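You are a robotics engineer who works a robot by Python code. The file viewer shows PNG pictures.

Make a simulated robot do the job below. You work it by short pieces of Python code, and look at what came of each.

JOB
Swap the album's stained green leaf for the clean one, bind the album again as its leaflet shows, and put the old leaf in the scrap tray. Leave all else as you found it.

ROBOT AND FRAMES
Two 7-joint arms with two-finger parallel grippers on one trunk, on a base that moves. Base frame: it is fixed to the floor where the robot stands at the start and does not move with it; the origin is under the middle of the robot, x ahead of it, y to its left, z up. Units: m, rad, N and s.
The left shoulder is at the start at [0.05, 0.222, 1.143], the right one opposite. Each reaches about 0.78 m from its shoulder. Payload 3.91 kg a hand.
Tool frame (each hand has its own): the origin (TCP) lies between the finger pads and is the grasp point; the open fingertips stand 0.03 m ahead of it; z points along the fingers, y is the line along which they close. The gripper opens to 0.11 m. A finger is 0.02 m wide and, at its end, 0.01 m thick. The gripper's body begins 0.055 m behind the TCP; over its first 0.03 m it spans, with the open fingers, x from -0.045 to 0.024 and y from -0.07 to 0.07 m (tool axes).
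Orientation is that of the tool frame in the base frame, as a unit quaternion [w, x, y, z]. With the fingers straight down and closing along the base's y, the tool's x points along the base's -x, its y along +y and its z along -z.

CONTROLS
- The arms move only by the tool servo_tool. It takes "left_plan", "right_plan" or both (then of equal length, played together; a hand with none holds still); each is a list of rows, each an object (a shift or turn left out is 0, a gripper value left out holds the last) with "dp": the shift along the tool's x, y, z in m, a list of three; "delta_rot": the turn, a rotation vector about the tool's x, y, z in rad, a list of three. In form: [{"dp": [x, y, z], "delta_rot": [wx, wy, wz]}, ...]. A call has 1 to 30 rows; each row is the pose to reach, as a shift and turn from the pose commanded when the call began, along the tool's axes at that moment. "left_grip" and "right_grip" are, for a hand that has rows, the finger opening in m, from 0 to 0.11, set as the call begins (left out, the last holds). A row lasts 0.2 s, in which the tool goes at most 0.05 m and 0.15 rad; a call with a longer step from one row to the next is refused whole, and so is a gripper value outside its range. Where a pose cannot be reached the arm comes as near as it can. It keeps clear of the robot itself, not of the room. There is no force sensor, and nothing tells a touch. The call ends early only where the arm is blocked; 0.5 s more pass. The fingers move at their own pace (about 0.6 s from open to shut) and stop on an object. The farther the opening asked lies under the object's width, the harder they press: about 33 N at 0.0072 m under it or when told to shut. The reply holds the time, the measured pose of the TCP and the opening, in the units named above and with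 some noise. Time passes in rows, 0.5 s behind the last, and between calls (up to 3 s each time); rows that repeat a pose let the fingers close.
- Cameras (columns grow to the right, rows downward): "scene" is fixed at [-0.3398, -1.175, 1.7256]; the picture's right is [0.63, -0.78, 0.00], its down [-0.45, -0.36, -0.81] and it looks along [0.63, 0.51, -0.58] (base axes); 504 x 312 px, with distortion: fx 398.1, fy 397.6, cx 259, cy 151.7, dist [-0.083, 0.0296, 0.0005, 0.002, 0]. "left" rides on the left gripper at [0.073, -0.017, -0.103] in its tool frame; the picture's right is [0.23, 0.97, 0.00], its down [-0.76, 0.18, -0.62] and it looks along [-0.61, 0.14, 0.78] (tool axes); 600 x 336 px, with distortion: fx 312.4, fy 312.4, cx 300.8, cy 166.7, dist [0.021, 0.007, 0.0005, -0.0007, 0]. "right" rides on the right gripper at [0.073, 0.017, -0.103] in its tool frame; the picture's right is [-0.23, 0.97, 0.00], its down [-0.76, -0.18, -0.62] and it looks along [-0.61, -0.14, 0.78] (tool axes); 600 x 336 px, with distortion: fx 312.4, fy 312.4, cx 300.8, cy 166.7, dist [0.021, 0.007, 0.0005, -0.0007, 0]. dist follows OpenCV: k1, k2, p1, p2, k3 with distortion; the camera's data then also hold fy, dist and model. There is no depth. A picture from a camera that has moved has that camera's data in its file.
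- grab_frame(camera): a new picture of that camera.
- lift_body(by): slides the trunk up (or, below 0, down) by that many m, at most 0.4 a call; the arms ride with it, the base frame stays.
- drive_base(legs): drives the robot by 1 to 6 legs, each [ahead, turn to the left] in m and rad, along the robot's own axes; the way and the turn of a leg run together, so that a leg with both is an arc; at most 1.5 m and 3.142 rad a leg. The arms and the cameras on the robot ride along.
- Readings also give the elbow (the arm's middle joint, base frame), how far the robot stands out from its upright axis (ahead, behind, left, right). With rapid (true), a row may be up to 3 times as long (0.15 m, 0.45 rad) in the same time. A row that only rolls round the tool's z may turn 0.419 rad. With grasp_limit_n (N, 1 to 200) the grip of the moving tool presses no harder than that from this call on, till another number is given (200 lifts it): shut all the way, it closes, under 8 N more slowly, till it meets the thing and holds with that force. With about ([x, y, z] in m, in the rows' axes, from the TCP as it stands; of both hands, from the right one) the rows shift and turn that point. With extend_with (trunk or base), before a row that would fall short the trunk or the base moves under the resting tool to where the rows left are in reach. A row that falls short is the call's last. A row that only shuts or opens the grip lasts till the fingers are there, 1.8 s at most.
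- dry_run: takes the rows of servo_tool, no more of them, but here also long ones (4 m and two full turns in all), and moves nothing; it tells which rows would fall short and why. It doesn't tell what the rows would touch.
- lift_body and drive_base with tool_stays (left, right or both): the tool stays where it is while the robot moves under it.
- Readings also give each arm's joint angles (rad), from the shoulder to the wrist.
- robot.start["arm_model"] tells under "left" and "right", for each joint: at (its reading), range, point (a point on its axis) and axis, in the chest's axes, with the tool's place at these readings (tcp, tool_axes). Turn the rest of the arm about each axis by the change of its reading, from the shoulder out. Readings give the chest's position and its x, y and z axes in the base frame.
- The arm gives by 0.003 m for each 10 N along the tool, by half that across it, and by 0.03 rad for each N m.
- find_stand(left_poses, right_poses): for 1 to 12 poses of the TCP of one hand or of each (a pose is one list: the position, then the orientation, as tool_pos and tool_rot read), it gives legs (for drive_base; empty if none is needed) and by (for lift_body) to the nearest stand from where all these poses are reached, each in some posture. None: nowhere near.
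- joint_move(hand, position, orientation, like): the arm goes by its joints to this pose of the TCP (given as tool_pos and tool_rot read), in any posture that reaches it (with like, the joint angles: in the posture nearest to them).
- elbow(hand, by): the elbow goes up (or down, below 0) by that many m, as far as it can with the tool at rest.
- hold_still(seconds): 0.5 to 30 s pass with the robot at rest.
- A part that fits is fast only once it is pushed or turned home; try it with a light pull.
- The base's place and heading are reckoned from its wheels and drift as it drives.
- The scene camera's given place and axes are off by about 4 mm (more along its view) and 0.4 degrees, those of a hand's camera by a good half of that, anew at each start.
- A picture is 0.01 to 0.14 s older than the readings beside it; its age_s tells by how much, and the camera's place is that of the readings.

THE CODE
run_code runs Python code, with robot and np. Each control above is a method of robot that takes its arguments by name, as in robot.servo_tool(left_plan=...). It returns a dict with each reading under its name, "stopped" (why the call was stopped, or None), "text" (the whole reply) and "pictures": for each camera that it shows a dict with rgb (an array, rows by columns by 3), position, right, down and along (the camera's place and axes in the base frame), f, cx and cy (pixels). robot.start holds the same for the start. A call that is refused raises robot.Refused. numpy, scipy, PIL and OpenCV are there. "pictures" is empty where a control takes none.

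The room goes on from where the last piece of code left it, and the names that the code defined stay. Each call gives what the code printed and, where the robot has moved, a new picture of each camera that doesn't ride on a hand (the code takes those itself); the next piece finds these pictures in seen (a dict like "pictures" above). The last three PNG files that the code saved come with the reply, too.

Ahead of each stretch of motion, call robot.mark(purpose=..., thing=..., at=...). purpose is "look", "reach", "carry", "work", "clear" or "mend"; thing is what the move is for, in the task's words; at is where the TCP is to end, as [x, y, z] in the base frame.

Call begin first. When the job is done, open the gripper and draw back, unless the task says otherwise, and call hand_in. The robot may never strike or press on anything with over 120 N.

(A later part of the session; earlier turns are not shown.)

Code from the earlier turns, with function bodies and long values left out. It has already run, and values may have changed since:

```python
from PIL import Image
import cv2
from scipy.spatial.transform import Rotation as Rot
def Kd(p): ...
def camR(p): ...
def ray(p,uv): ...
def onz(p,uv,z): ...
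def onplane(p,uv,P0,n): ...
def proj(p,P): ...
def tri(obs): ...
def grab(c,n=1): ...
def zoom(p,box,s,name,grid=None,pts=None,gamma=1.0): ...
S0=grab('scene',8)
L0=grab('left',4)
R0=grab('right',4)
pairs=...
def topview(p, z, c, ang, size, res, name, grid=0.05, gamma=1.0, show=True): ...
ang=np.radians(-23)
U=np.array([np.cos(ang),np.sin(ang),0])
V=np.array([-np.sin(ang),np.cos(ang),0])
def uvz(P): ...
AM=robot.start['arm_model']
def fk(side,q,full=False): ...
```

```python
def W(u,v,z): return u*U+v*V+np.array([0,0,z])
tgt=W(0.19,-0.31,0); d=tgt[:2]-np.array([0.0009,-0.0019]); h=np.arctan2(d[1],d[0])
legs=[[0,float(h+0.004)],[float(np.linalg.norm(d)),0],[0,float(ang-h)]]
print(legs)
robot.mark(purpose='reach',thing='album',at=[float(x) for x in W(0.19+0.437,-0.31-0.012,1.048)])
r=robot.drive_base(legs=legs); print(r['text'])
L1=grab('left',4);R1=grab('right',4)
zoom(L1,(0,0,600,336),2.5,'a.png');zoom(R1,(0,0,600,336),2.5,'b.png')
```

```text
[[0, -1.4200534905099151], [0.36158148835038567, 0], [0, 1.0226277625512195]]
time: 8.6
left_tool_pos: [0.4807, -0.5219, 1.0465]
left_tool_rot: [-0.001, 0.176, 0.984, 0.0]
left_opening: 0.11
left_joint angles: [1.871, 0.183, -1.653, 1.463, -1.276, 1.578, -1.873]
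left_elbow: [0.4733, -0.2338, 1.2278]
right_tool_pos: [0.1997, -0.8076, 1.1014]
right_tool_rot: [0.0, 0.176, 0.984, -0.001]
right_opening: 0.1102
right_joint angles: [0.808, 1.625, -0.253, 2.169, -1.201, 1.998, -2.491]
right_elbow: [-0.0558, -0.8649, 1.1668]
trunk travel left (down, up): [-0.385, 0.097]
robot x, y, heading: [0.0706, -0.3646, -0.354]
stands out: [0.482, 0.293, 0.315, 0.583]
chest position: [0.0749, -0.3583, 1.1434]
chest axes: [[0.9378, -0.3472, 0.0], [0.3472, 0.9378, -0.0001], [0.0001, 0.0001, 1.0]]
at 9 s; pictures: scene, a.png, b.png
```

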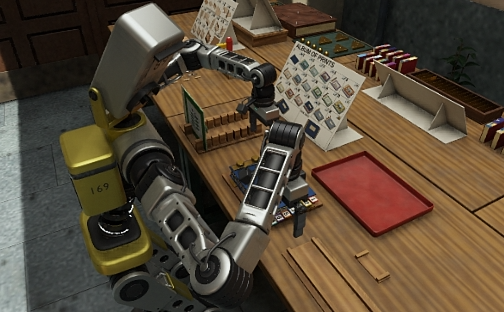

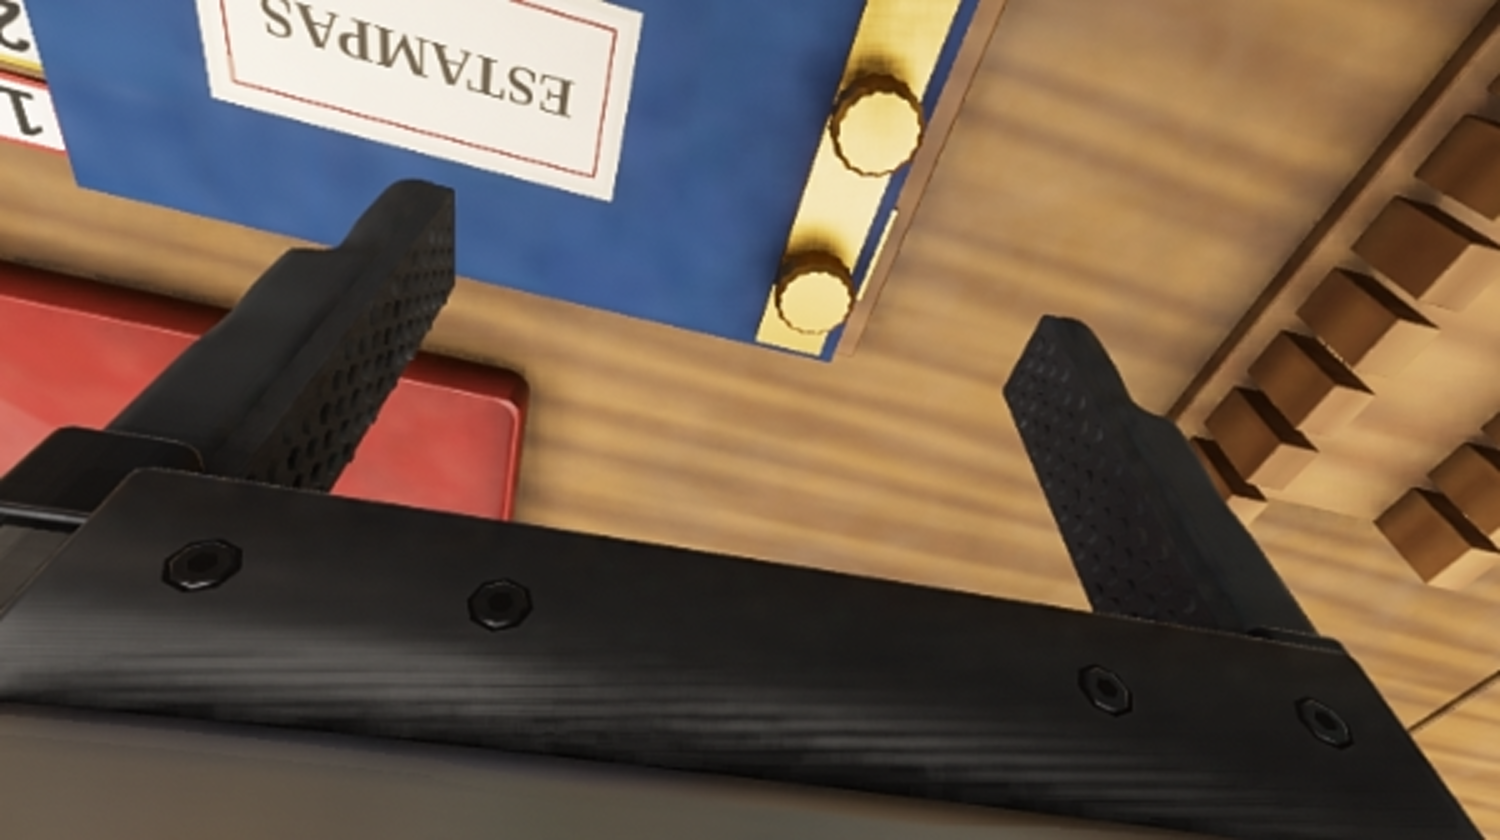

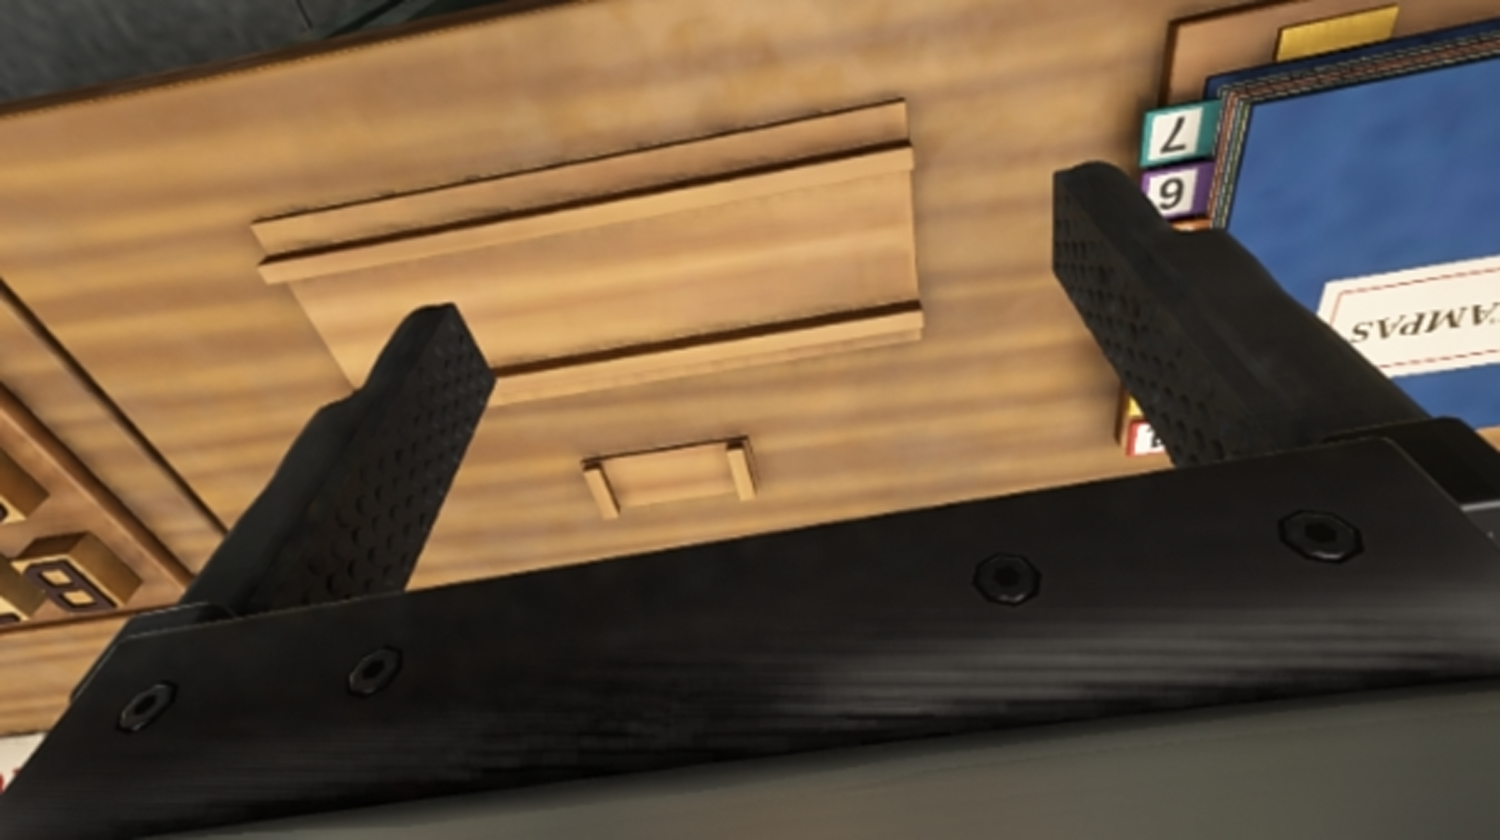

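```python
TB=np.array([U,V,[0,0,1.]]).T
def totab(p):
    q=dict(p)
    for k in ('position','right','down','along'): q[k]=TB.T@np.array(p[k],float)
    return q
_grab0=grab
def grab(c,n=1,fresh=True):
    rs=[robot.grab_frame(camera=c) for i in range(n)]
    ps=[r['pictures'][c] for r in rs]
    p=dict(ps[-1]); p['rgb']=np.mean([q['rgb'].astype(float) for q in ps],0).round().astype(np.uint8)
    for k in ('position','right','down','along'): p[k]=np.mean([q[k] for q in ps],0)
    p=totab(p); p['cam']=c
    if c!='scene' and c+'_tool_pos' in rs[-1]:
        Ps=[pose(r,c) for r in rs]
        p['tcp']=np.mean([x[0] for x in Ps],0); p['R']=Rot.from_matrix([x[1] for x in Ps]).mean().as_matrix()
    return p
def q2R(q): return Rot.from_quat([q[1],q[2],q[3],q[0]]).as_matrix()
def R2q(R): q=Rot.from_matrix(R).as_quat(); return [q[3],q[0],q[1],q[2]]
def pose(r,s): return TB.T@np.array(r[s+'_tool_pos']),TB.T@q2R(r[s+'_tool_rot'])
g=robot.grab_frame(camera='left'); print(g.keys())
print([robot.grab_frame(camera='left').get('left_tool_pos') for i in range(5)])
S0t,L0t,R0t,L1t,R1t=[totab(x) for x in (S0,L0,R0,L1,R1)]
print(pose(r,'left'),pose(r,'right'))
zoom(R1,(430,0,600,190),6,'a.png',10)
zoom(L1,(0,0,380,160),4,'b.png',10)
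S1=grab('scene',6); zoom(S1,(165,70,275,165),10,'c.png',10,gamma=0.8)
```

```text
dict_keys(['stopped', 'text', 'taken', 'pictures'])
[None, None, None, None, None]
(array([ 0.6464, -0.2926,  1.0465]), array([[-0.9989, -0.0474, -0.002 ],
       [-0.0474,  0.9989, -0.0004],
       [ 0.002 , -0.0004, -1.    ]])) (array([ 0.4994, -0.6654,  1.1014]), array([[-0.9989, -0.0474,  0.0004],
       [-0.0474,  0.9989, -0.002 ],
       [-0.0004, -0.002 , -1.    ]]))
at 9 s; pictures: a.png, b.png, c.png
```

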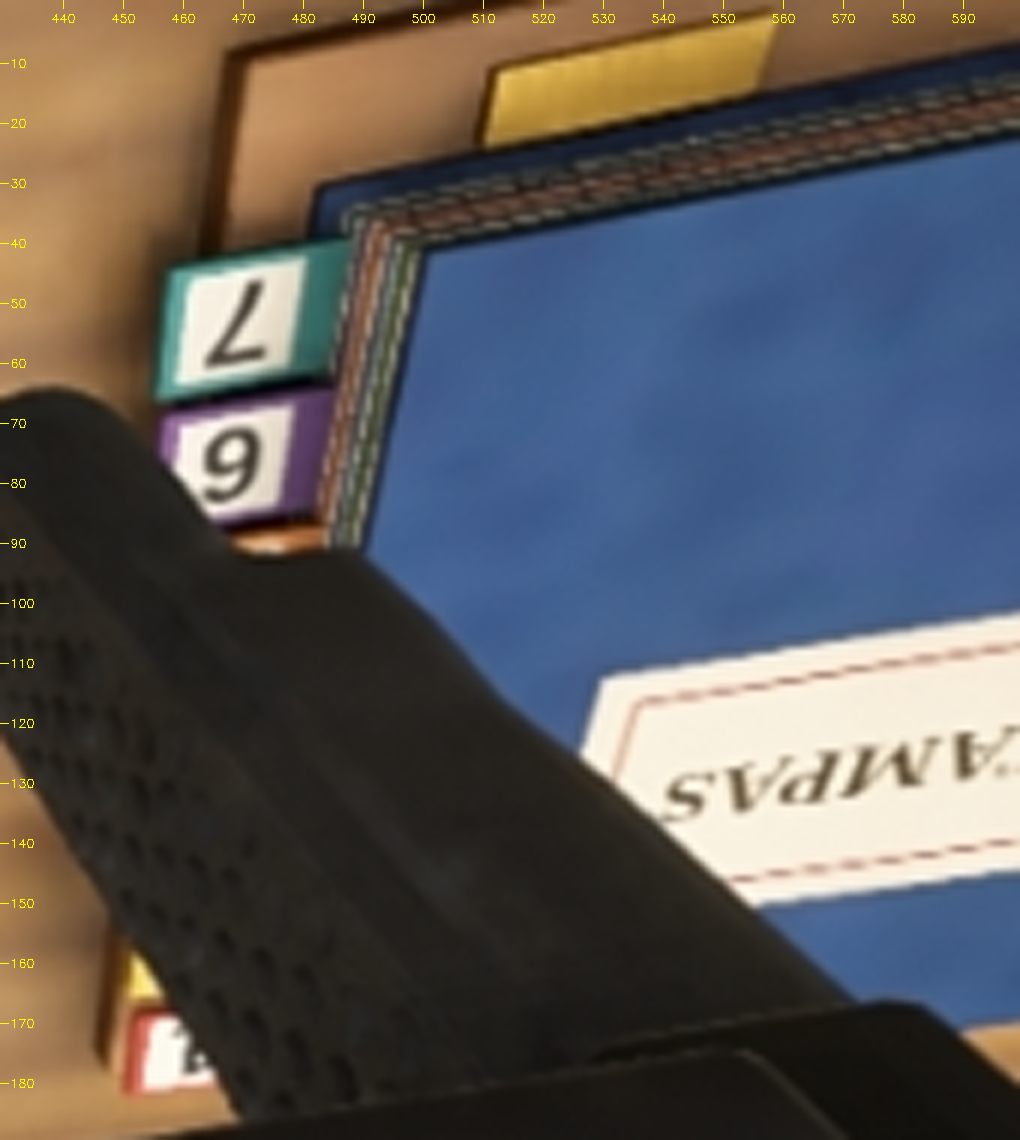

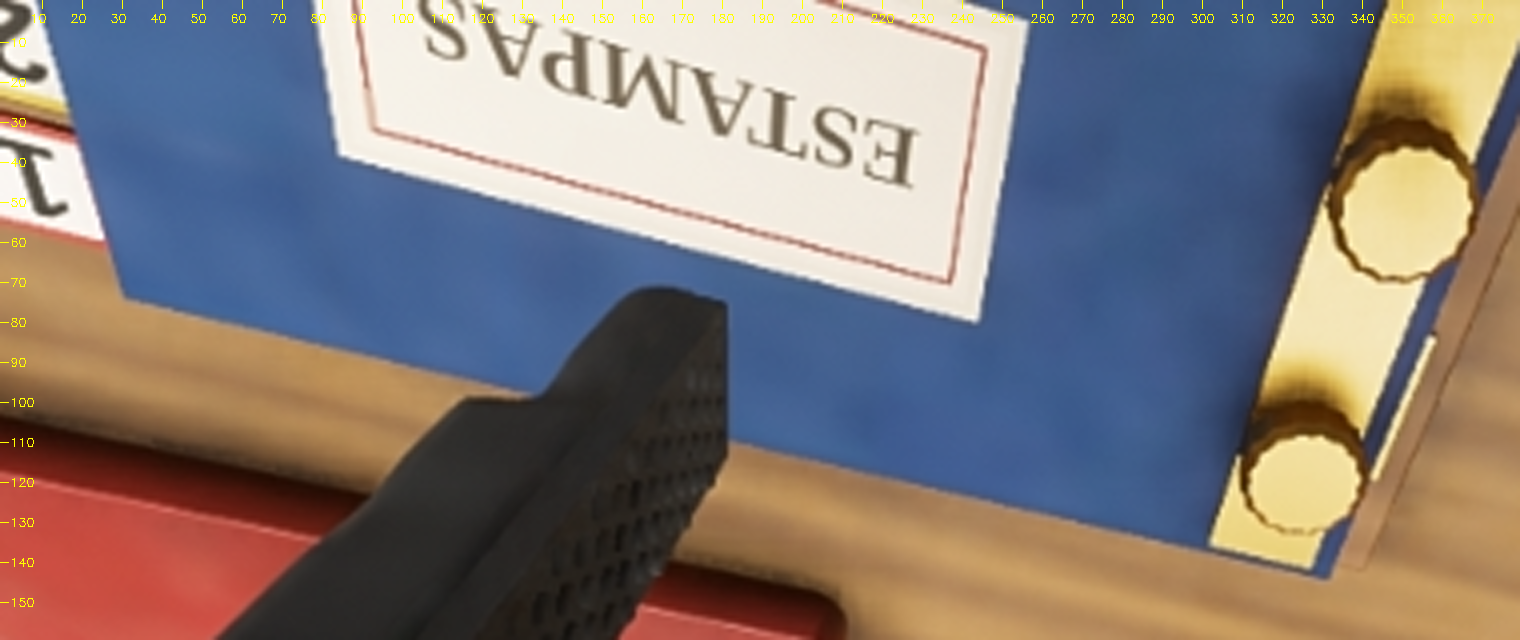

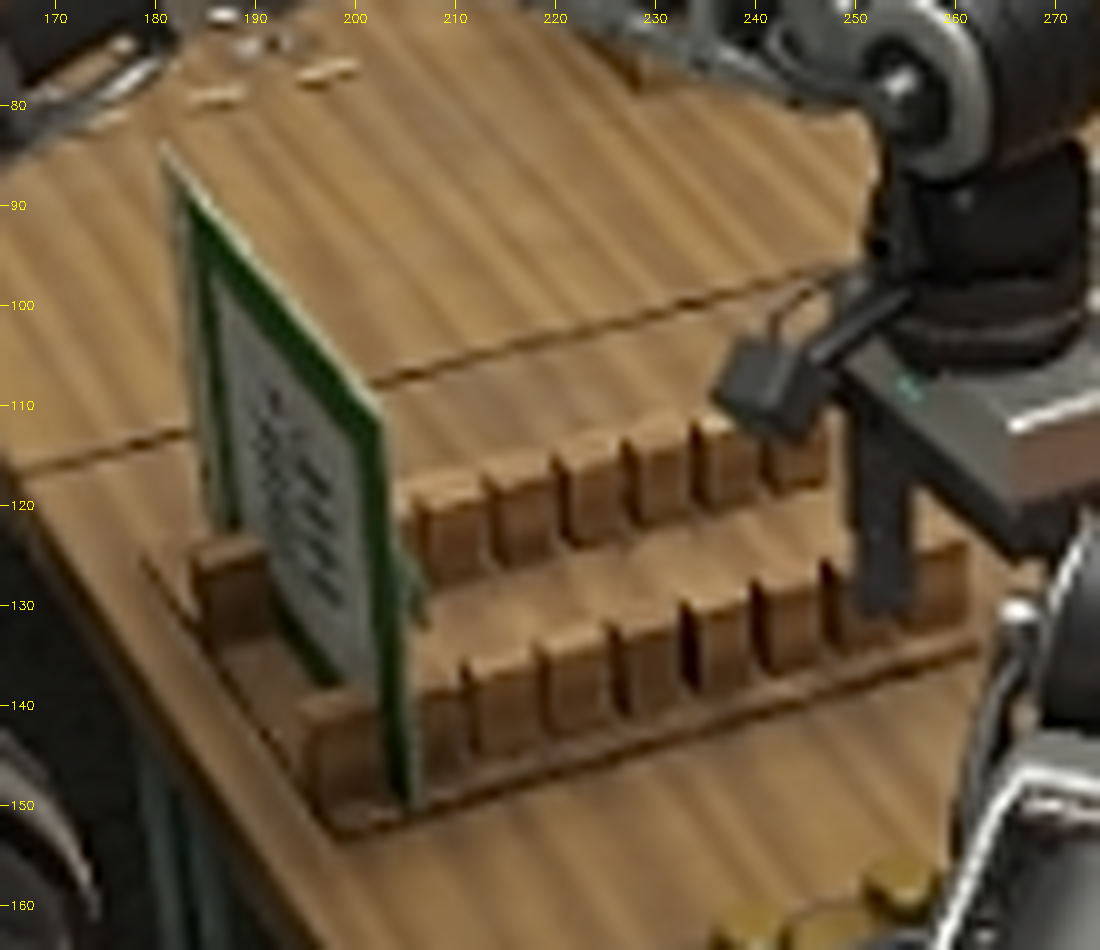

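```python
bl=onz(S0t,(265.5,103),0.867);br=onz(S0t,(325.5,151),0.867);e=(br-bl)/np.linalg.norm(br-bl)
tl=onplane(S0t,(296.3,40.5),bl,e);tr=onplane(S0t,(365.5,77.3),br,e)
print(bl,br,tl,tr)
cmd={s:pose(r,s) for s in ('left','right')}
# the commanded orientation is straight down, turned with the base
last=r
from scipy.spatial.transform import Slerp
def Rz(a): return Rot.from_rotvec([0,0,a]).as_matrix()
def Rx(a): return Rot.from_rotvec([a,0,0]).as_matrix()
def Ry(a): return Rot.from_rotvec([0,a,0]).as_matrix()
DOWN=np.diag([-1.,1,-1])
rad=np.radians
def interp(p0,wps,step=0.04,rstep=0.12):
    out=[];P,R=p0
    for w in wps:
        P1,R1_=np.array(w[0],float),w[1]
        st=w[2] if len(w)>2 else step
        rv=Rot.from_matrix(R1_@R.T).as_rotvec()
        n=max(1,int(np.ceil(max(np.linalg.norm(P1-P)/st,np.linalg.norm(rv)/rstep)-1e-9)))
        for i in range(1,n+1):
            t=i/n; out.append((P+(P1-P)*t,Rot.from_rotvec(rv*t).as_matrix()@R))
        P,R=P1,R1_
    return out
def rows(p0,poses):
    P0,R0_=p0
    return [{'dp':[float(x) for x in R0_.T@(P-P0)],'delta_rot':[float(x) for x in Rot.from_matrix(R0_.T@R).as_rotvec()]} for P,R in poses]
def report(r,sides=('left','right')):
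    for s in sides:
        P,R=pose(r,s); e=P-cmd[s][0]; er=Rot.from_matrix(R@cmd[s][1].T).as_rotvec()
        print(s,'t',r['time'],'P',P,'err mm',(e*1000).round(1),'rot err deg',np.degrees(er).round(2),'open',r[s+'_opening'],'q',np.round(r[s+'_joint angles'],2),'stopped',r['stopped'])
def play(left=None,right=None,lg=None,rg=None,quiet=False,**kw):
    # left/right: lists of absolute poses (table frame), one per row
    global last
    pl={'left':left,'right':right}; pl={k:list(v) for k,v in pl.items() if v}
    n=max(len(v) for v in pl.values())
    for v in pl.values(): v+= [v[-1]]*(n-len(v))
    k=int(np.ceil(n/30)); cuts=[round(n*i/k) for i in range(k+1)]
    for a,b in zip(cuts[:-1],cuts[1:]):
        args=dict(kw)
        for s,v in pl.items():
            args[s+'_plan']=rows(cmd[s],v[a:b])
            g=lg if s=='left' else rg
            if g is not None and a==0: args[s+'_grip']=float(g)
        r=robot.servo_tool(**args); last=r
        for s,v in pl.items(): cmd[s]=v[b-1]
        if r['stopped']:
            print('STOPPED',r['text']); report(r,pl.keys())
            for s in pl: cmd[s]=pose(r,s)
            raise RuntimeError('stopped')
    if not quiet: report(r,pl.keys())
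    return r
def go(s,wps,grip=None,step=0.04,rstep=0.12,**kw):
    ps=interp(cmd[s],wps,step,rstep)
    return play(left=ps,lg=grip,**kw) if s=='left' else play(right=ps,rg=grip,**kw)
def dry(s,wps):
    r=robot.dry_run(**{s+'_plan':rows(cmd[s],[(np.array(w[0],float),w[1]) for w in wps])}); print(r['text'])
def mark(purpose,thing,P): robot.mark(purpose=purpose,thing=thing,at=[float(x) for x in TB@np.array(P,float)])
CAM={'left':(np.array([0.073,-0.017,-0.103]),),'right':(np.array([0.073,0.017,-0.103]),)}
def camrel(p,PR):
    P,R=PR; return R.T@(p['position']-P),camR(p)@R
CAM={'left':camrel(L1t,pose(r,'left')),'right':camrel(R1t,pose(r,'right'))}
print(CAM)
def vcam(s,P,R):
    o,C=CAM[s]; Cw=C@R.T; q={k:L1t[k] for k in ('f','fy','cx','cy','dist')}
    q.update(position=np.array(P)+R@o,right=Cw[0],down=Cw[1],along=Cw[2]); return q
for P,R in [((0.80,-0.05,1.10),Rz(rad(-10))@Ry(rad(-35))@DOWN),((0.83,-0.05,1.08),Rz(rad(-10))@Ry(rad(-35))@DOWN)]:
    c=vcam('left',P,R); print(c['position'],proj(c,[bl,br,tl,tr]))
dry('left',[(P,R)])
```

```text
[0.9162 0.1565 0.867 ] [ 0.9332 -0.2724  0.867 ] [1.0669 0.1625 1.1287] [ 1.0788 -0.2666  1.1318]
{'left': (array([ 0.0724, -0.0155, -0.1018]), array([[ 0.2283,  0.9736, -0.0005],
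       [-0.7597,  0.1778, -0.6255],
       [-0.6089,  0.1432,  0.7802]])), 'right': (array([ 0.0742,  0.0171, -0.1038]), array([[-0.2294,  0.9733, -0.0013],
       [-0.7608, -0.1802, -0.6235],
       [-0.6071, -0.142 ,  0.7819]]))}
[ 0.6814 -0.0449  1.1418] [[548.054  -10.6768]
 [111.0572 -45.5522]
 [473.3879 275.0766]
 [118.2016 229.4479]]
[ 0.7114 -0.0449  1.1218] [[579.3943 -22.5878]
 [ 85.1024 -60.6309]
 [489.7602 296.3863]
 [ 97.9135 244.9311]]
every row is in reach
at 9 s; pictures: scene
```

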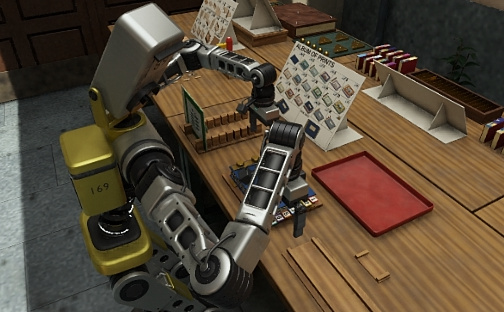

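```python
def lookpose(s,C,T,px,rightdir):
    o,Cm=CAM[s]; K,d=Kd(L1t)
    a=np.array([(px[0]-K[0,2])/K[0,0],(px[1]-K[1,2])/K[1,1],1]);a/=np.linalg.norm(a)
    b=np.array(T,float)-C;b/=np.linalg.norm(b)
    Rc,_=Rot.align_vectors([b,rightdir],[a,[1,0,0]],weights=[1e4,1]); Rc=Rc.as_matrix()
    R=Rc@Cm; return np.array(C)-R@o,R
up=(tl+tr-bl-br)/2; nrm=np.cross(e,up); nrm/=np.linalg.norm(nrm); print(nrm)
T=(bl+br)/2+0.42*up
Pl,Rl=lookpose('left',T+0.33*nrm,T,(295,105),-e)
c=vcam('left',Pl,Rl); print(Pl,Rl,c['position'],proj(c,[bl,br,tl,tr]))
dry('left',[(Pl,Rl)])
mark('look','leaflet',Pl)
go('left',[(Pl,Rl)])
L2=grab('left',6)
a=cv2.resize(L2['rgb'][::-1,::-1],None,fx=3,fy=3,interpolation=cv2.INTER_CUBIC); Image.fromarray(a).save('a.png')
```

```text
[-0.8706 -0.0346  0.4908]
[ 0.8171 -0.0614  1.0946] [[-0.8276  0.1373  0.5443]
 [ 0.1874  0.9816  0.0372]
 [-0.5291  0.1328 -0.8381]] [ 0.6996 -0.0669  1.1395] [[520.415  -32.4977]
 [ 60.8443 -37.0771]
 [481.1842 258.9922]
 [101.7359 265.4474]]
every row is in reach
left t 10.7 P [ 0.8183 -0.0608  1.0933] err mm [ 1.2  0.6 -1.3] rot err deg [ 0.3  -0.18  0.02] open 0.11 q [ 1.9   0.64 -1.74  1.37 -1.72  1.24 -2.59] stopped None
at 11 s; pictures: scene, a.png
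```

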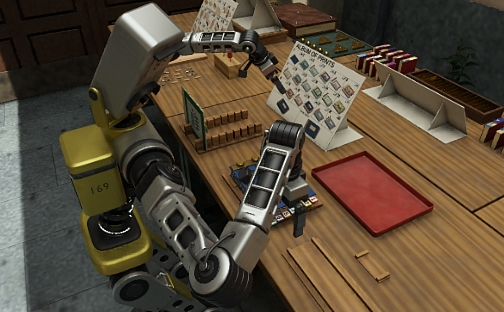

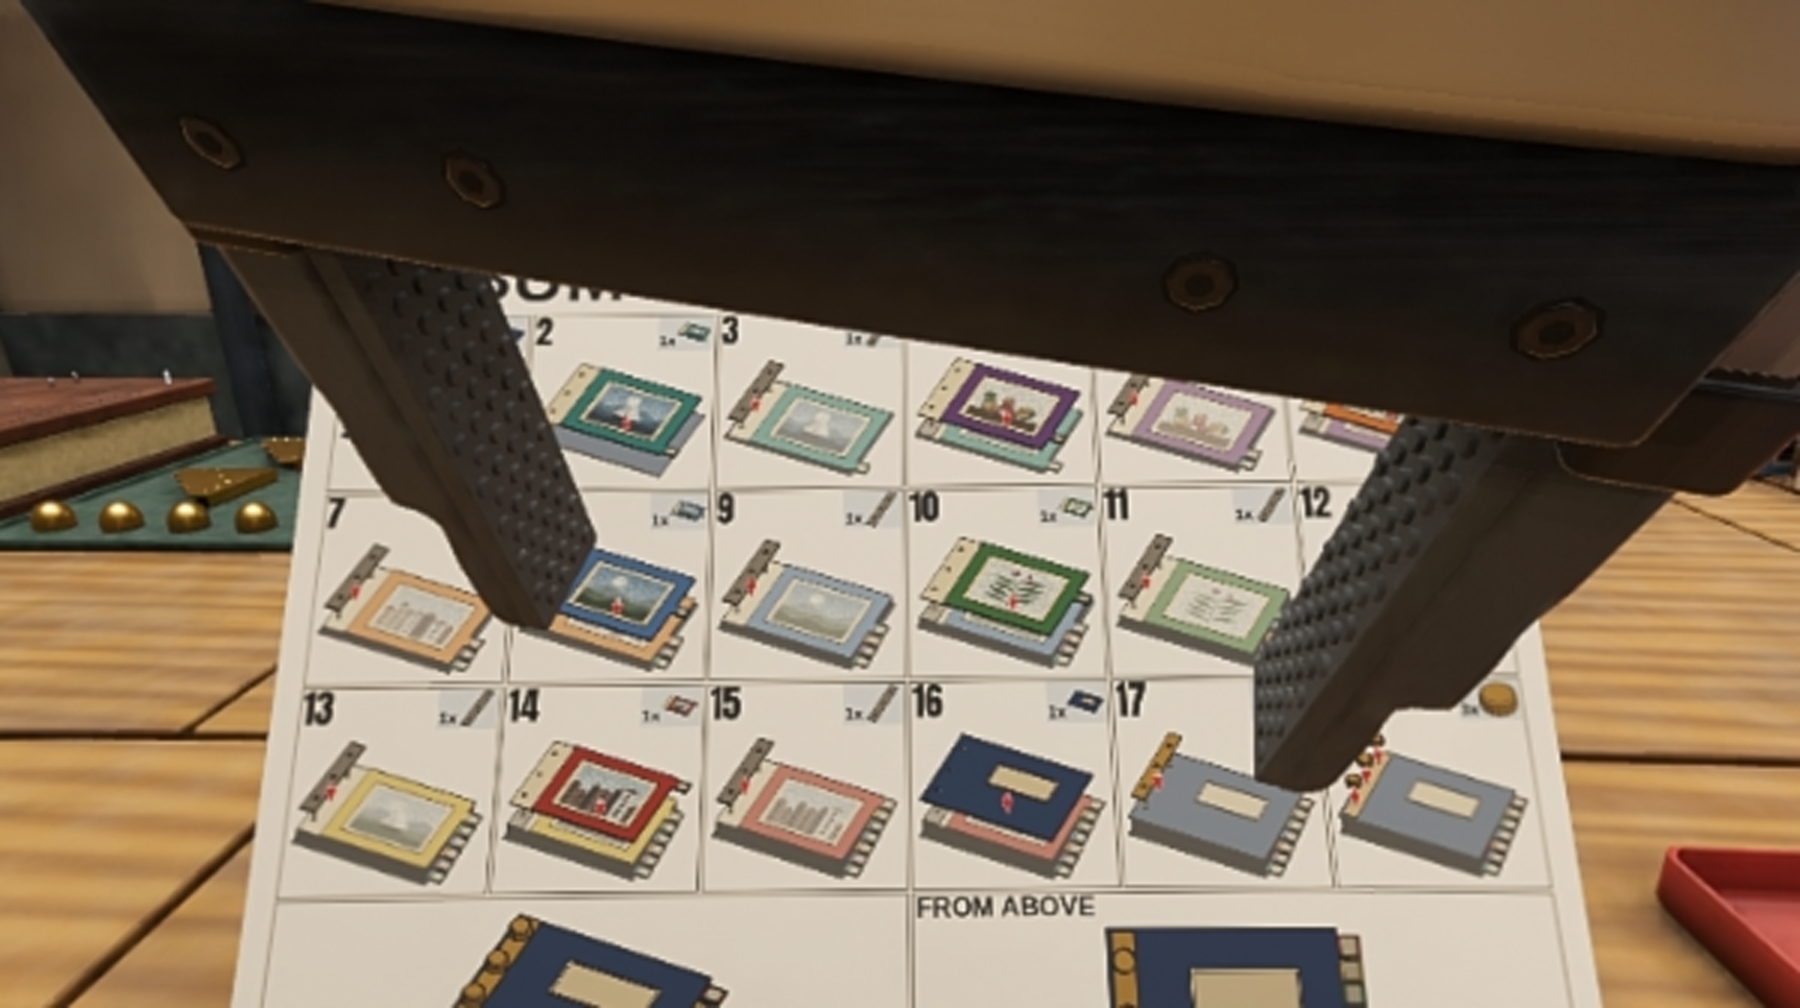

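```python
L2=grab('left',16)
F=dict(L2);F['rgb']=L2['rgb'][::-1,::-1]
zoom(F,(90,220,310,305),8,'a.png')
zoom(F,(300,220,520,336),8,'b.png')
zoom(F,(230,155,440,232),8,'c.png')
```

```text
at 11 s; pictures: a.png, b.png, c.png
```

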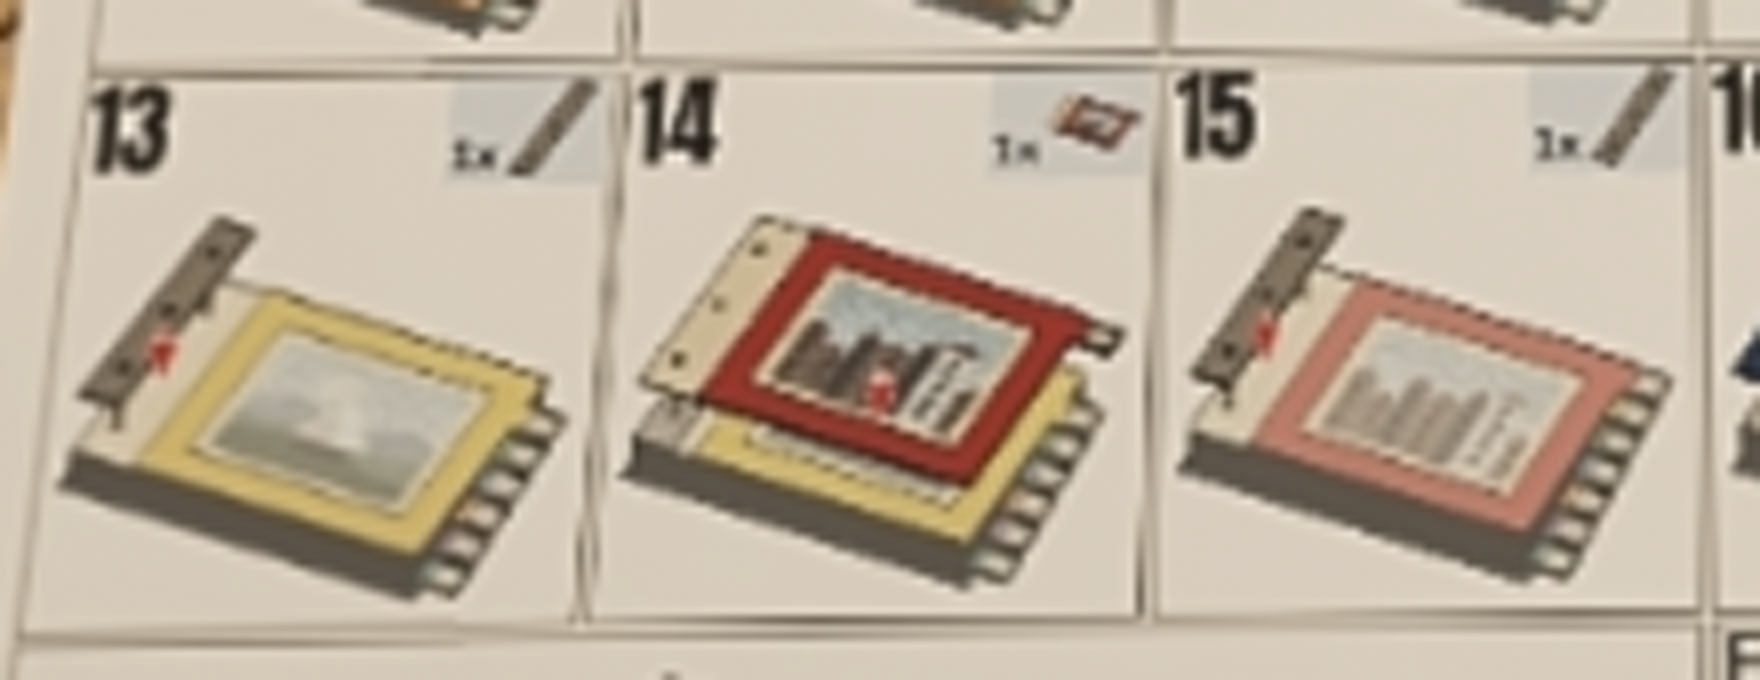

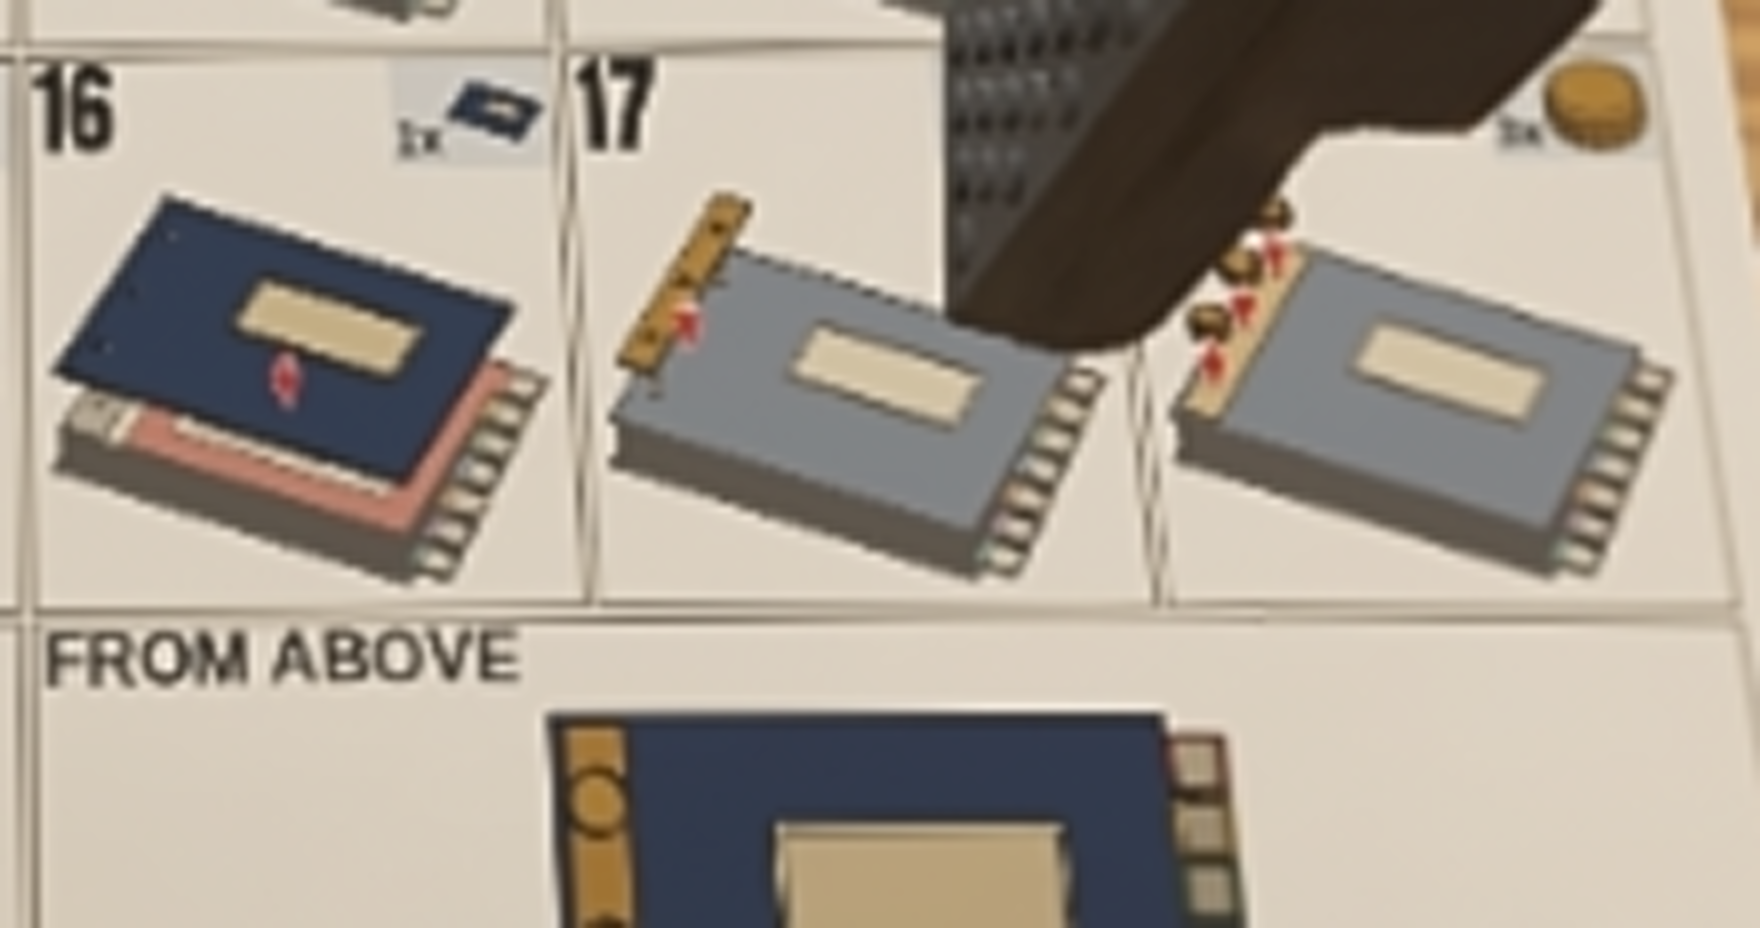

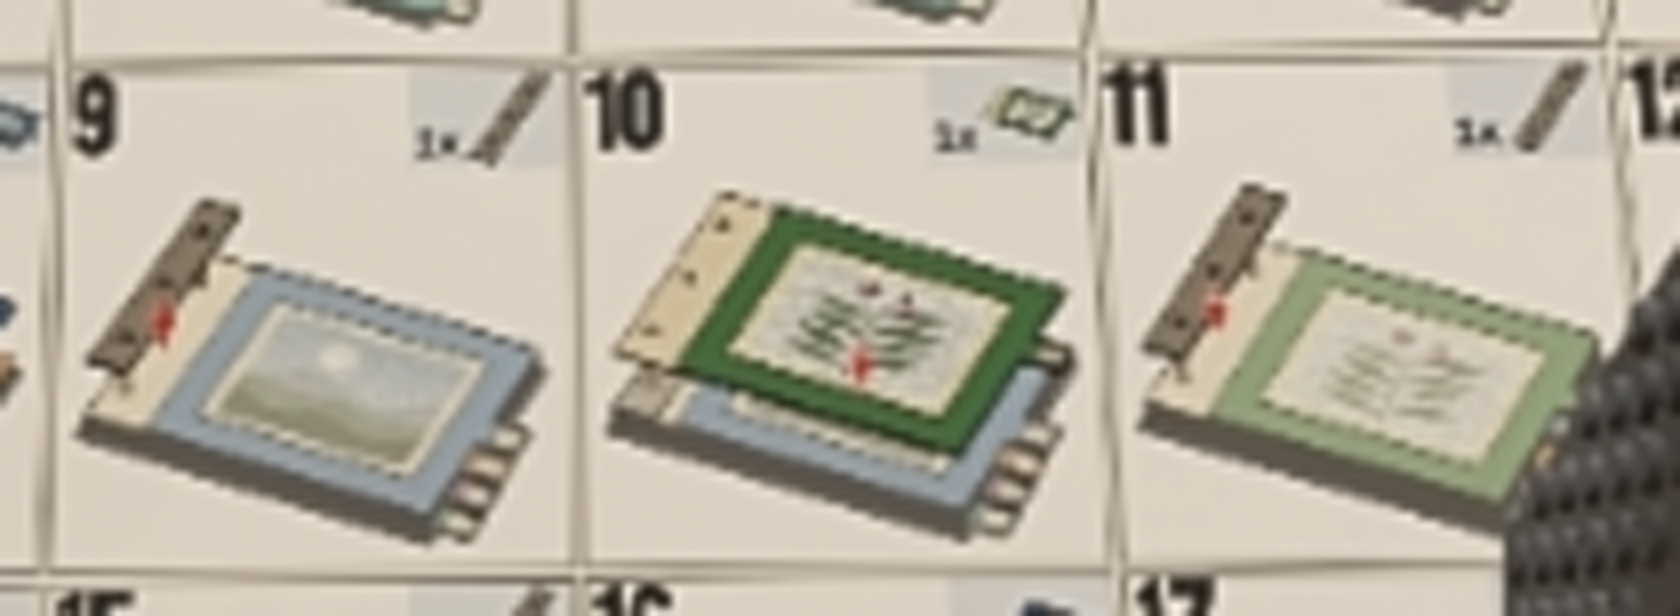

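```python
for i in range(4):
    g=robot.grab_frame(camera='left'); p=g['pictures']['left']; print(p['position'],p['along'],p['age_s'],p['rgb'][100,300],g['text'][:100])
print(camrel(L2,pose(last,'left')))
pts={'label far -v':((84,38.3),(554.5,151)),'red far -v':((93,32),(551,146.5))}
print(onz(L1t,(84,38.3),0.9135),onz(L1t,(244,80),0.9135),onz(L1t,(30.3,73.7),0.9135),onz(L1t,(331.5,144),0.9135))
print(onz(R1t,(529.7,112.7),0.9135),onz(R1t,(500.5,41.7),0.9135))
topview(L1t,0.9135,(0.66,-0.37),0,(0.36,0.24),0.00025,'a.png',0.02)
topview(R1t,0.9135,(0.64,-0.43),0,(0.36,0.24),0.00025,'b.png',0.02)
topview(R0t,0.9135,(0.64,-0.37),0,(0.36,0.24),0.00025,'c.png',0.02);
```

```text
[ 0.6172 -0.3349  1.1371] [ 0.8933 -0.3221 -0.3136] 0.107 [205 200 189] taken
[ 0.6172 -0.3349  1.1371] [ 0.8933 -0.3221 -0.3136] 0.107 [197 190 181] taken
[ 0.6172 -0.3349  1.1371] [ 0.8933 -0.3221 -0.3136] 0.107 [197 192 181] taken
[ 0.6172 -0.3349  1.1371] [ 0.8933 -0.3221 -0.3136] 0.107 [205 199 189] taken
(array([ 0.0741, -0.0164, -0.1021]), array([[ 0.2256,  0.9742,  0.0038],
       [-0.7622,  0.179 , -0.6221],
       [-0.6067,  0.1375,  0.783 ]]))
[ 0.6847 -0.4412  0.9135] [ 0.6837 -0.3267  0.9135] [ 0.7244 -0.4832  0.9135] [ 0.7223 -0.2403  0.9135]
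[ 0.6261 -0.4476  0.9135] [ 0.545  -0.492   0.9135]
at 11 s; pictures: a.png, b.png, c.png
```

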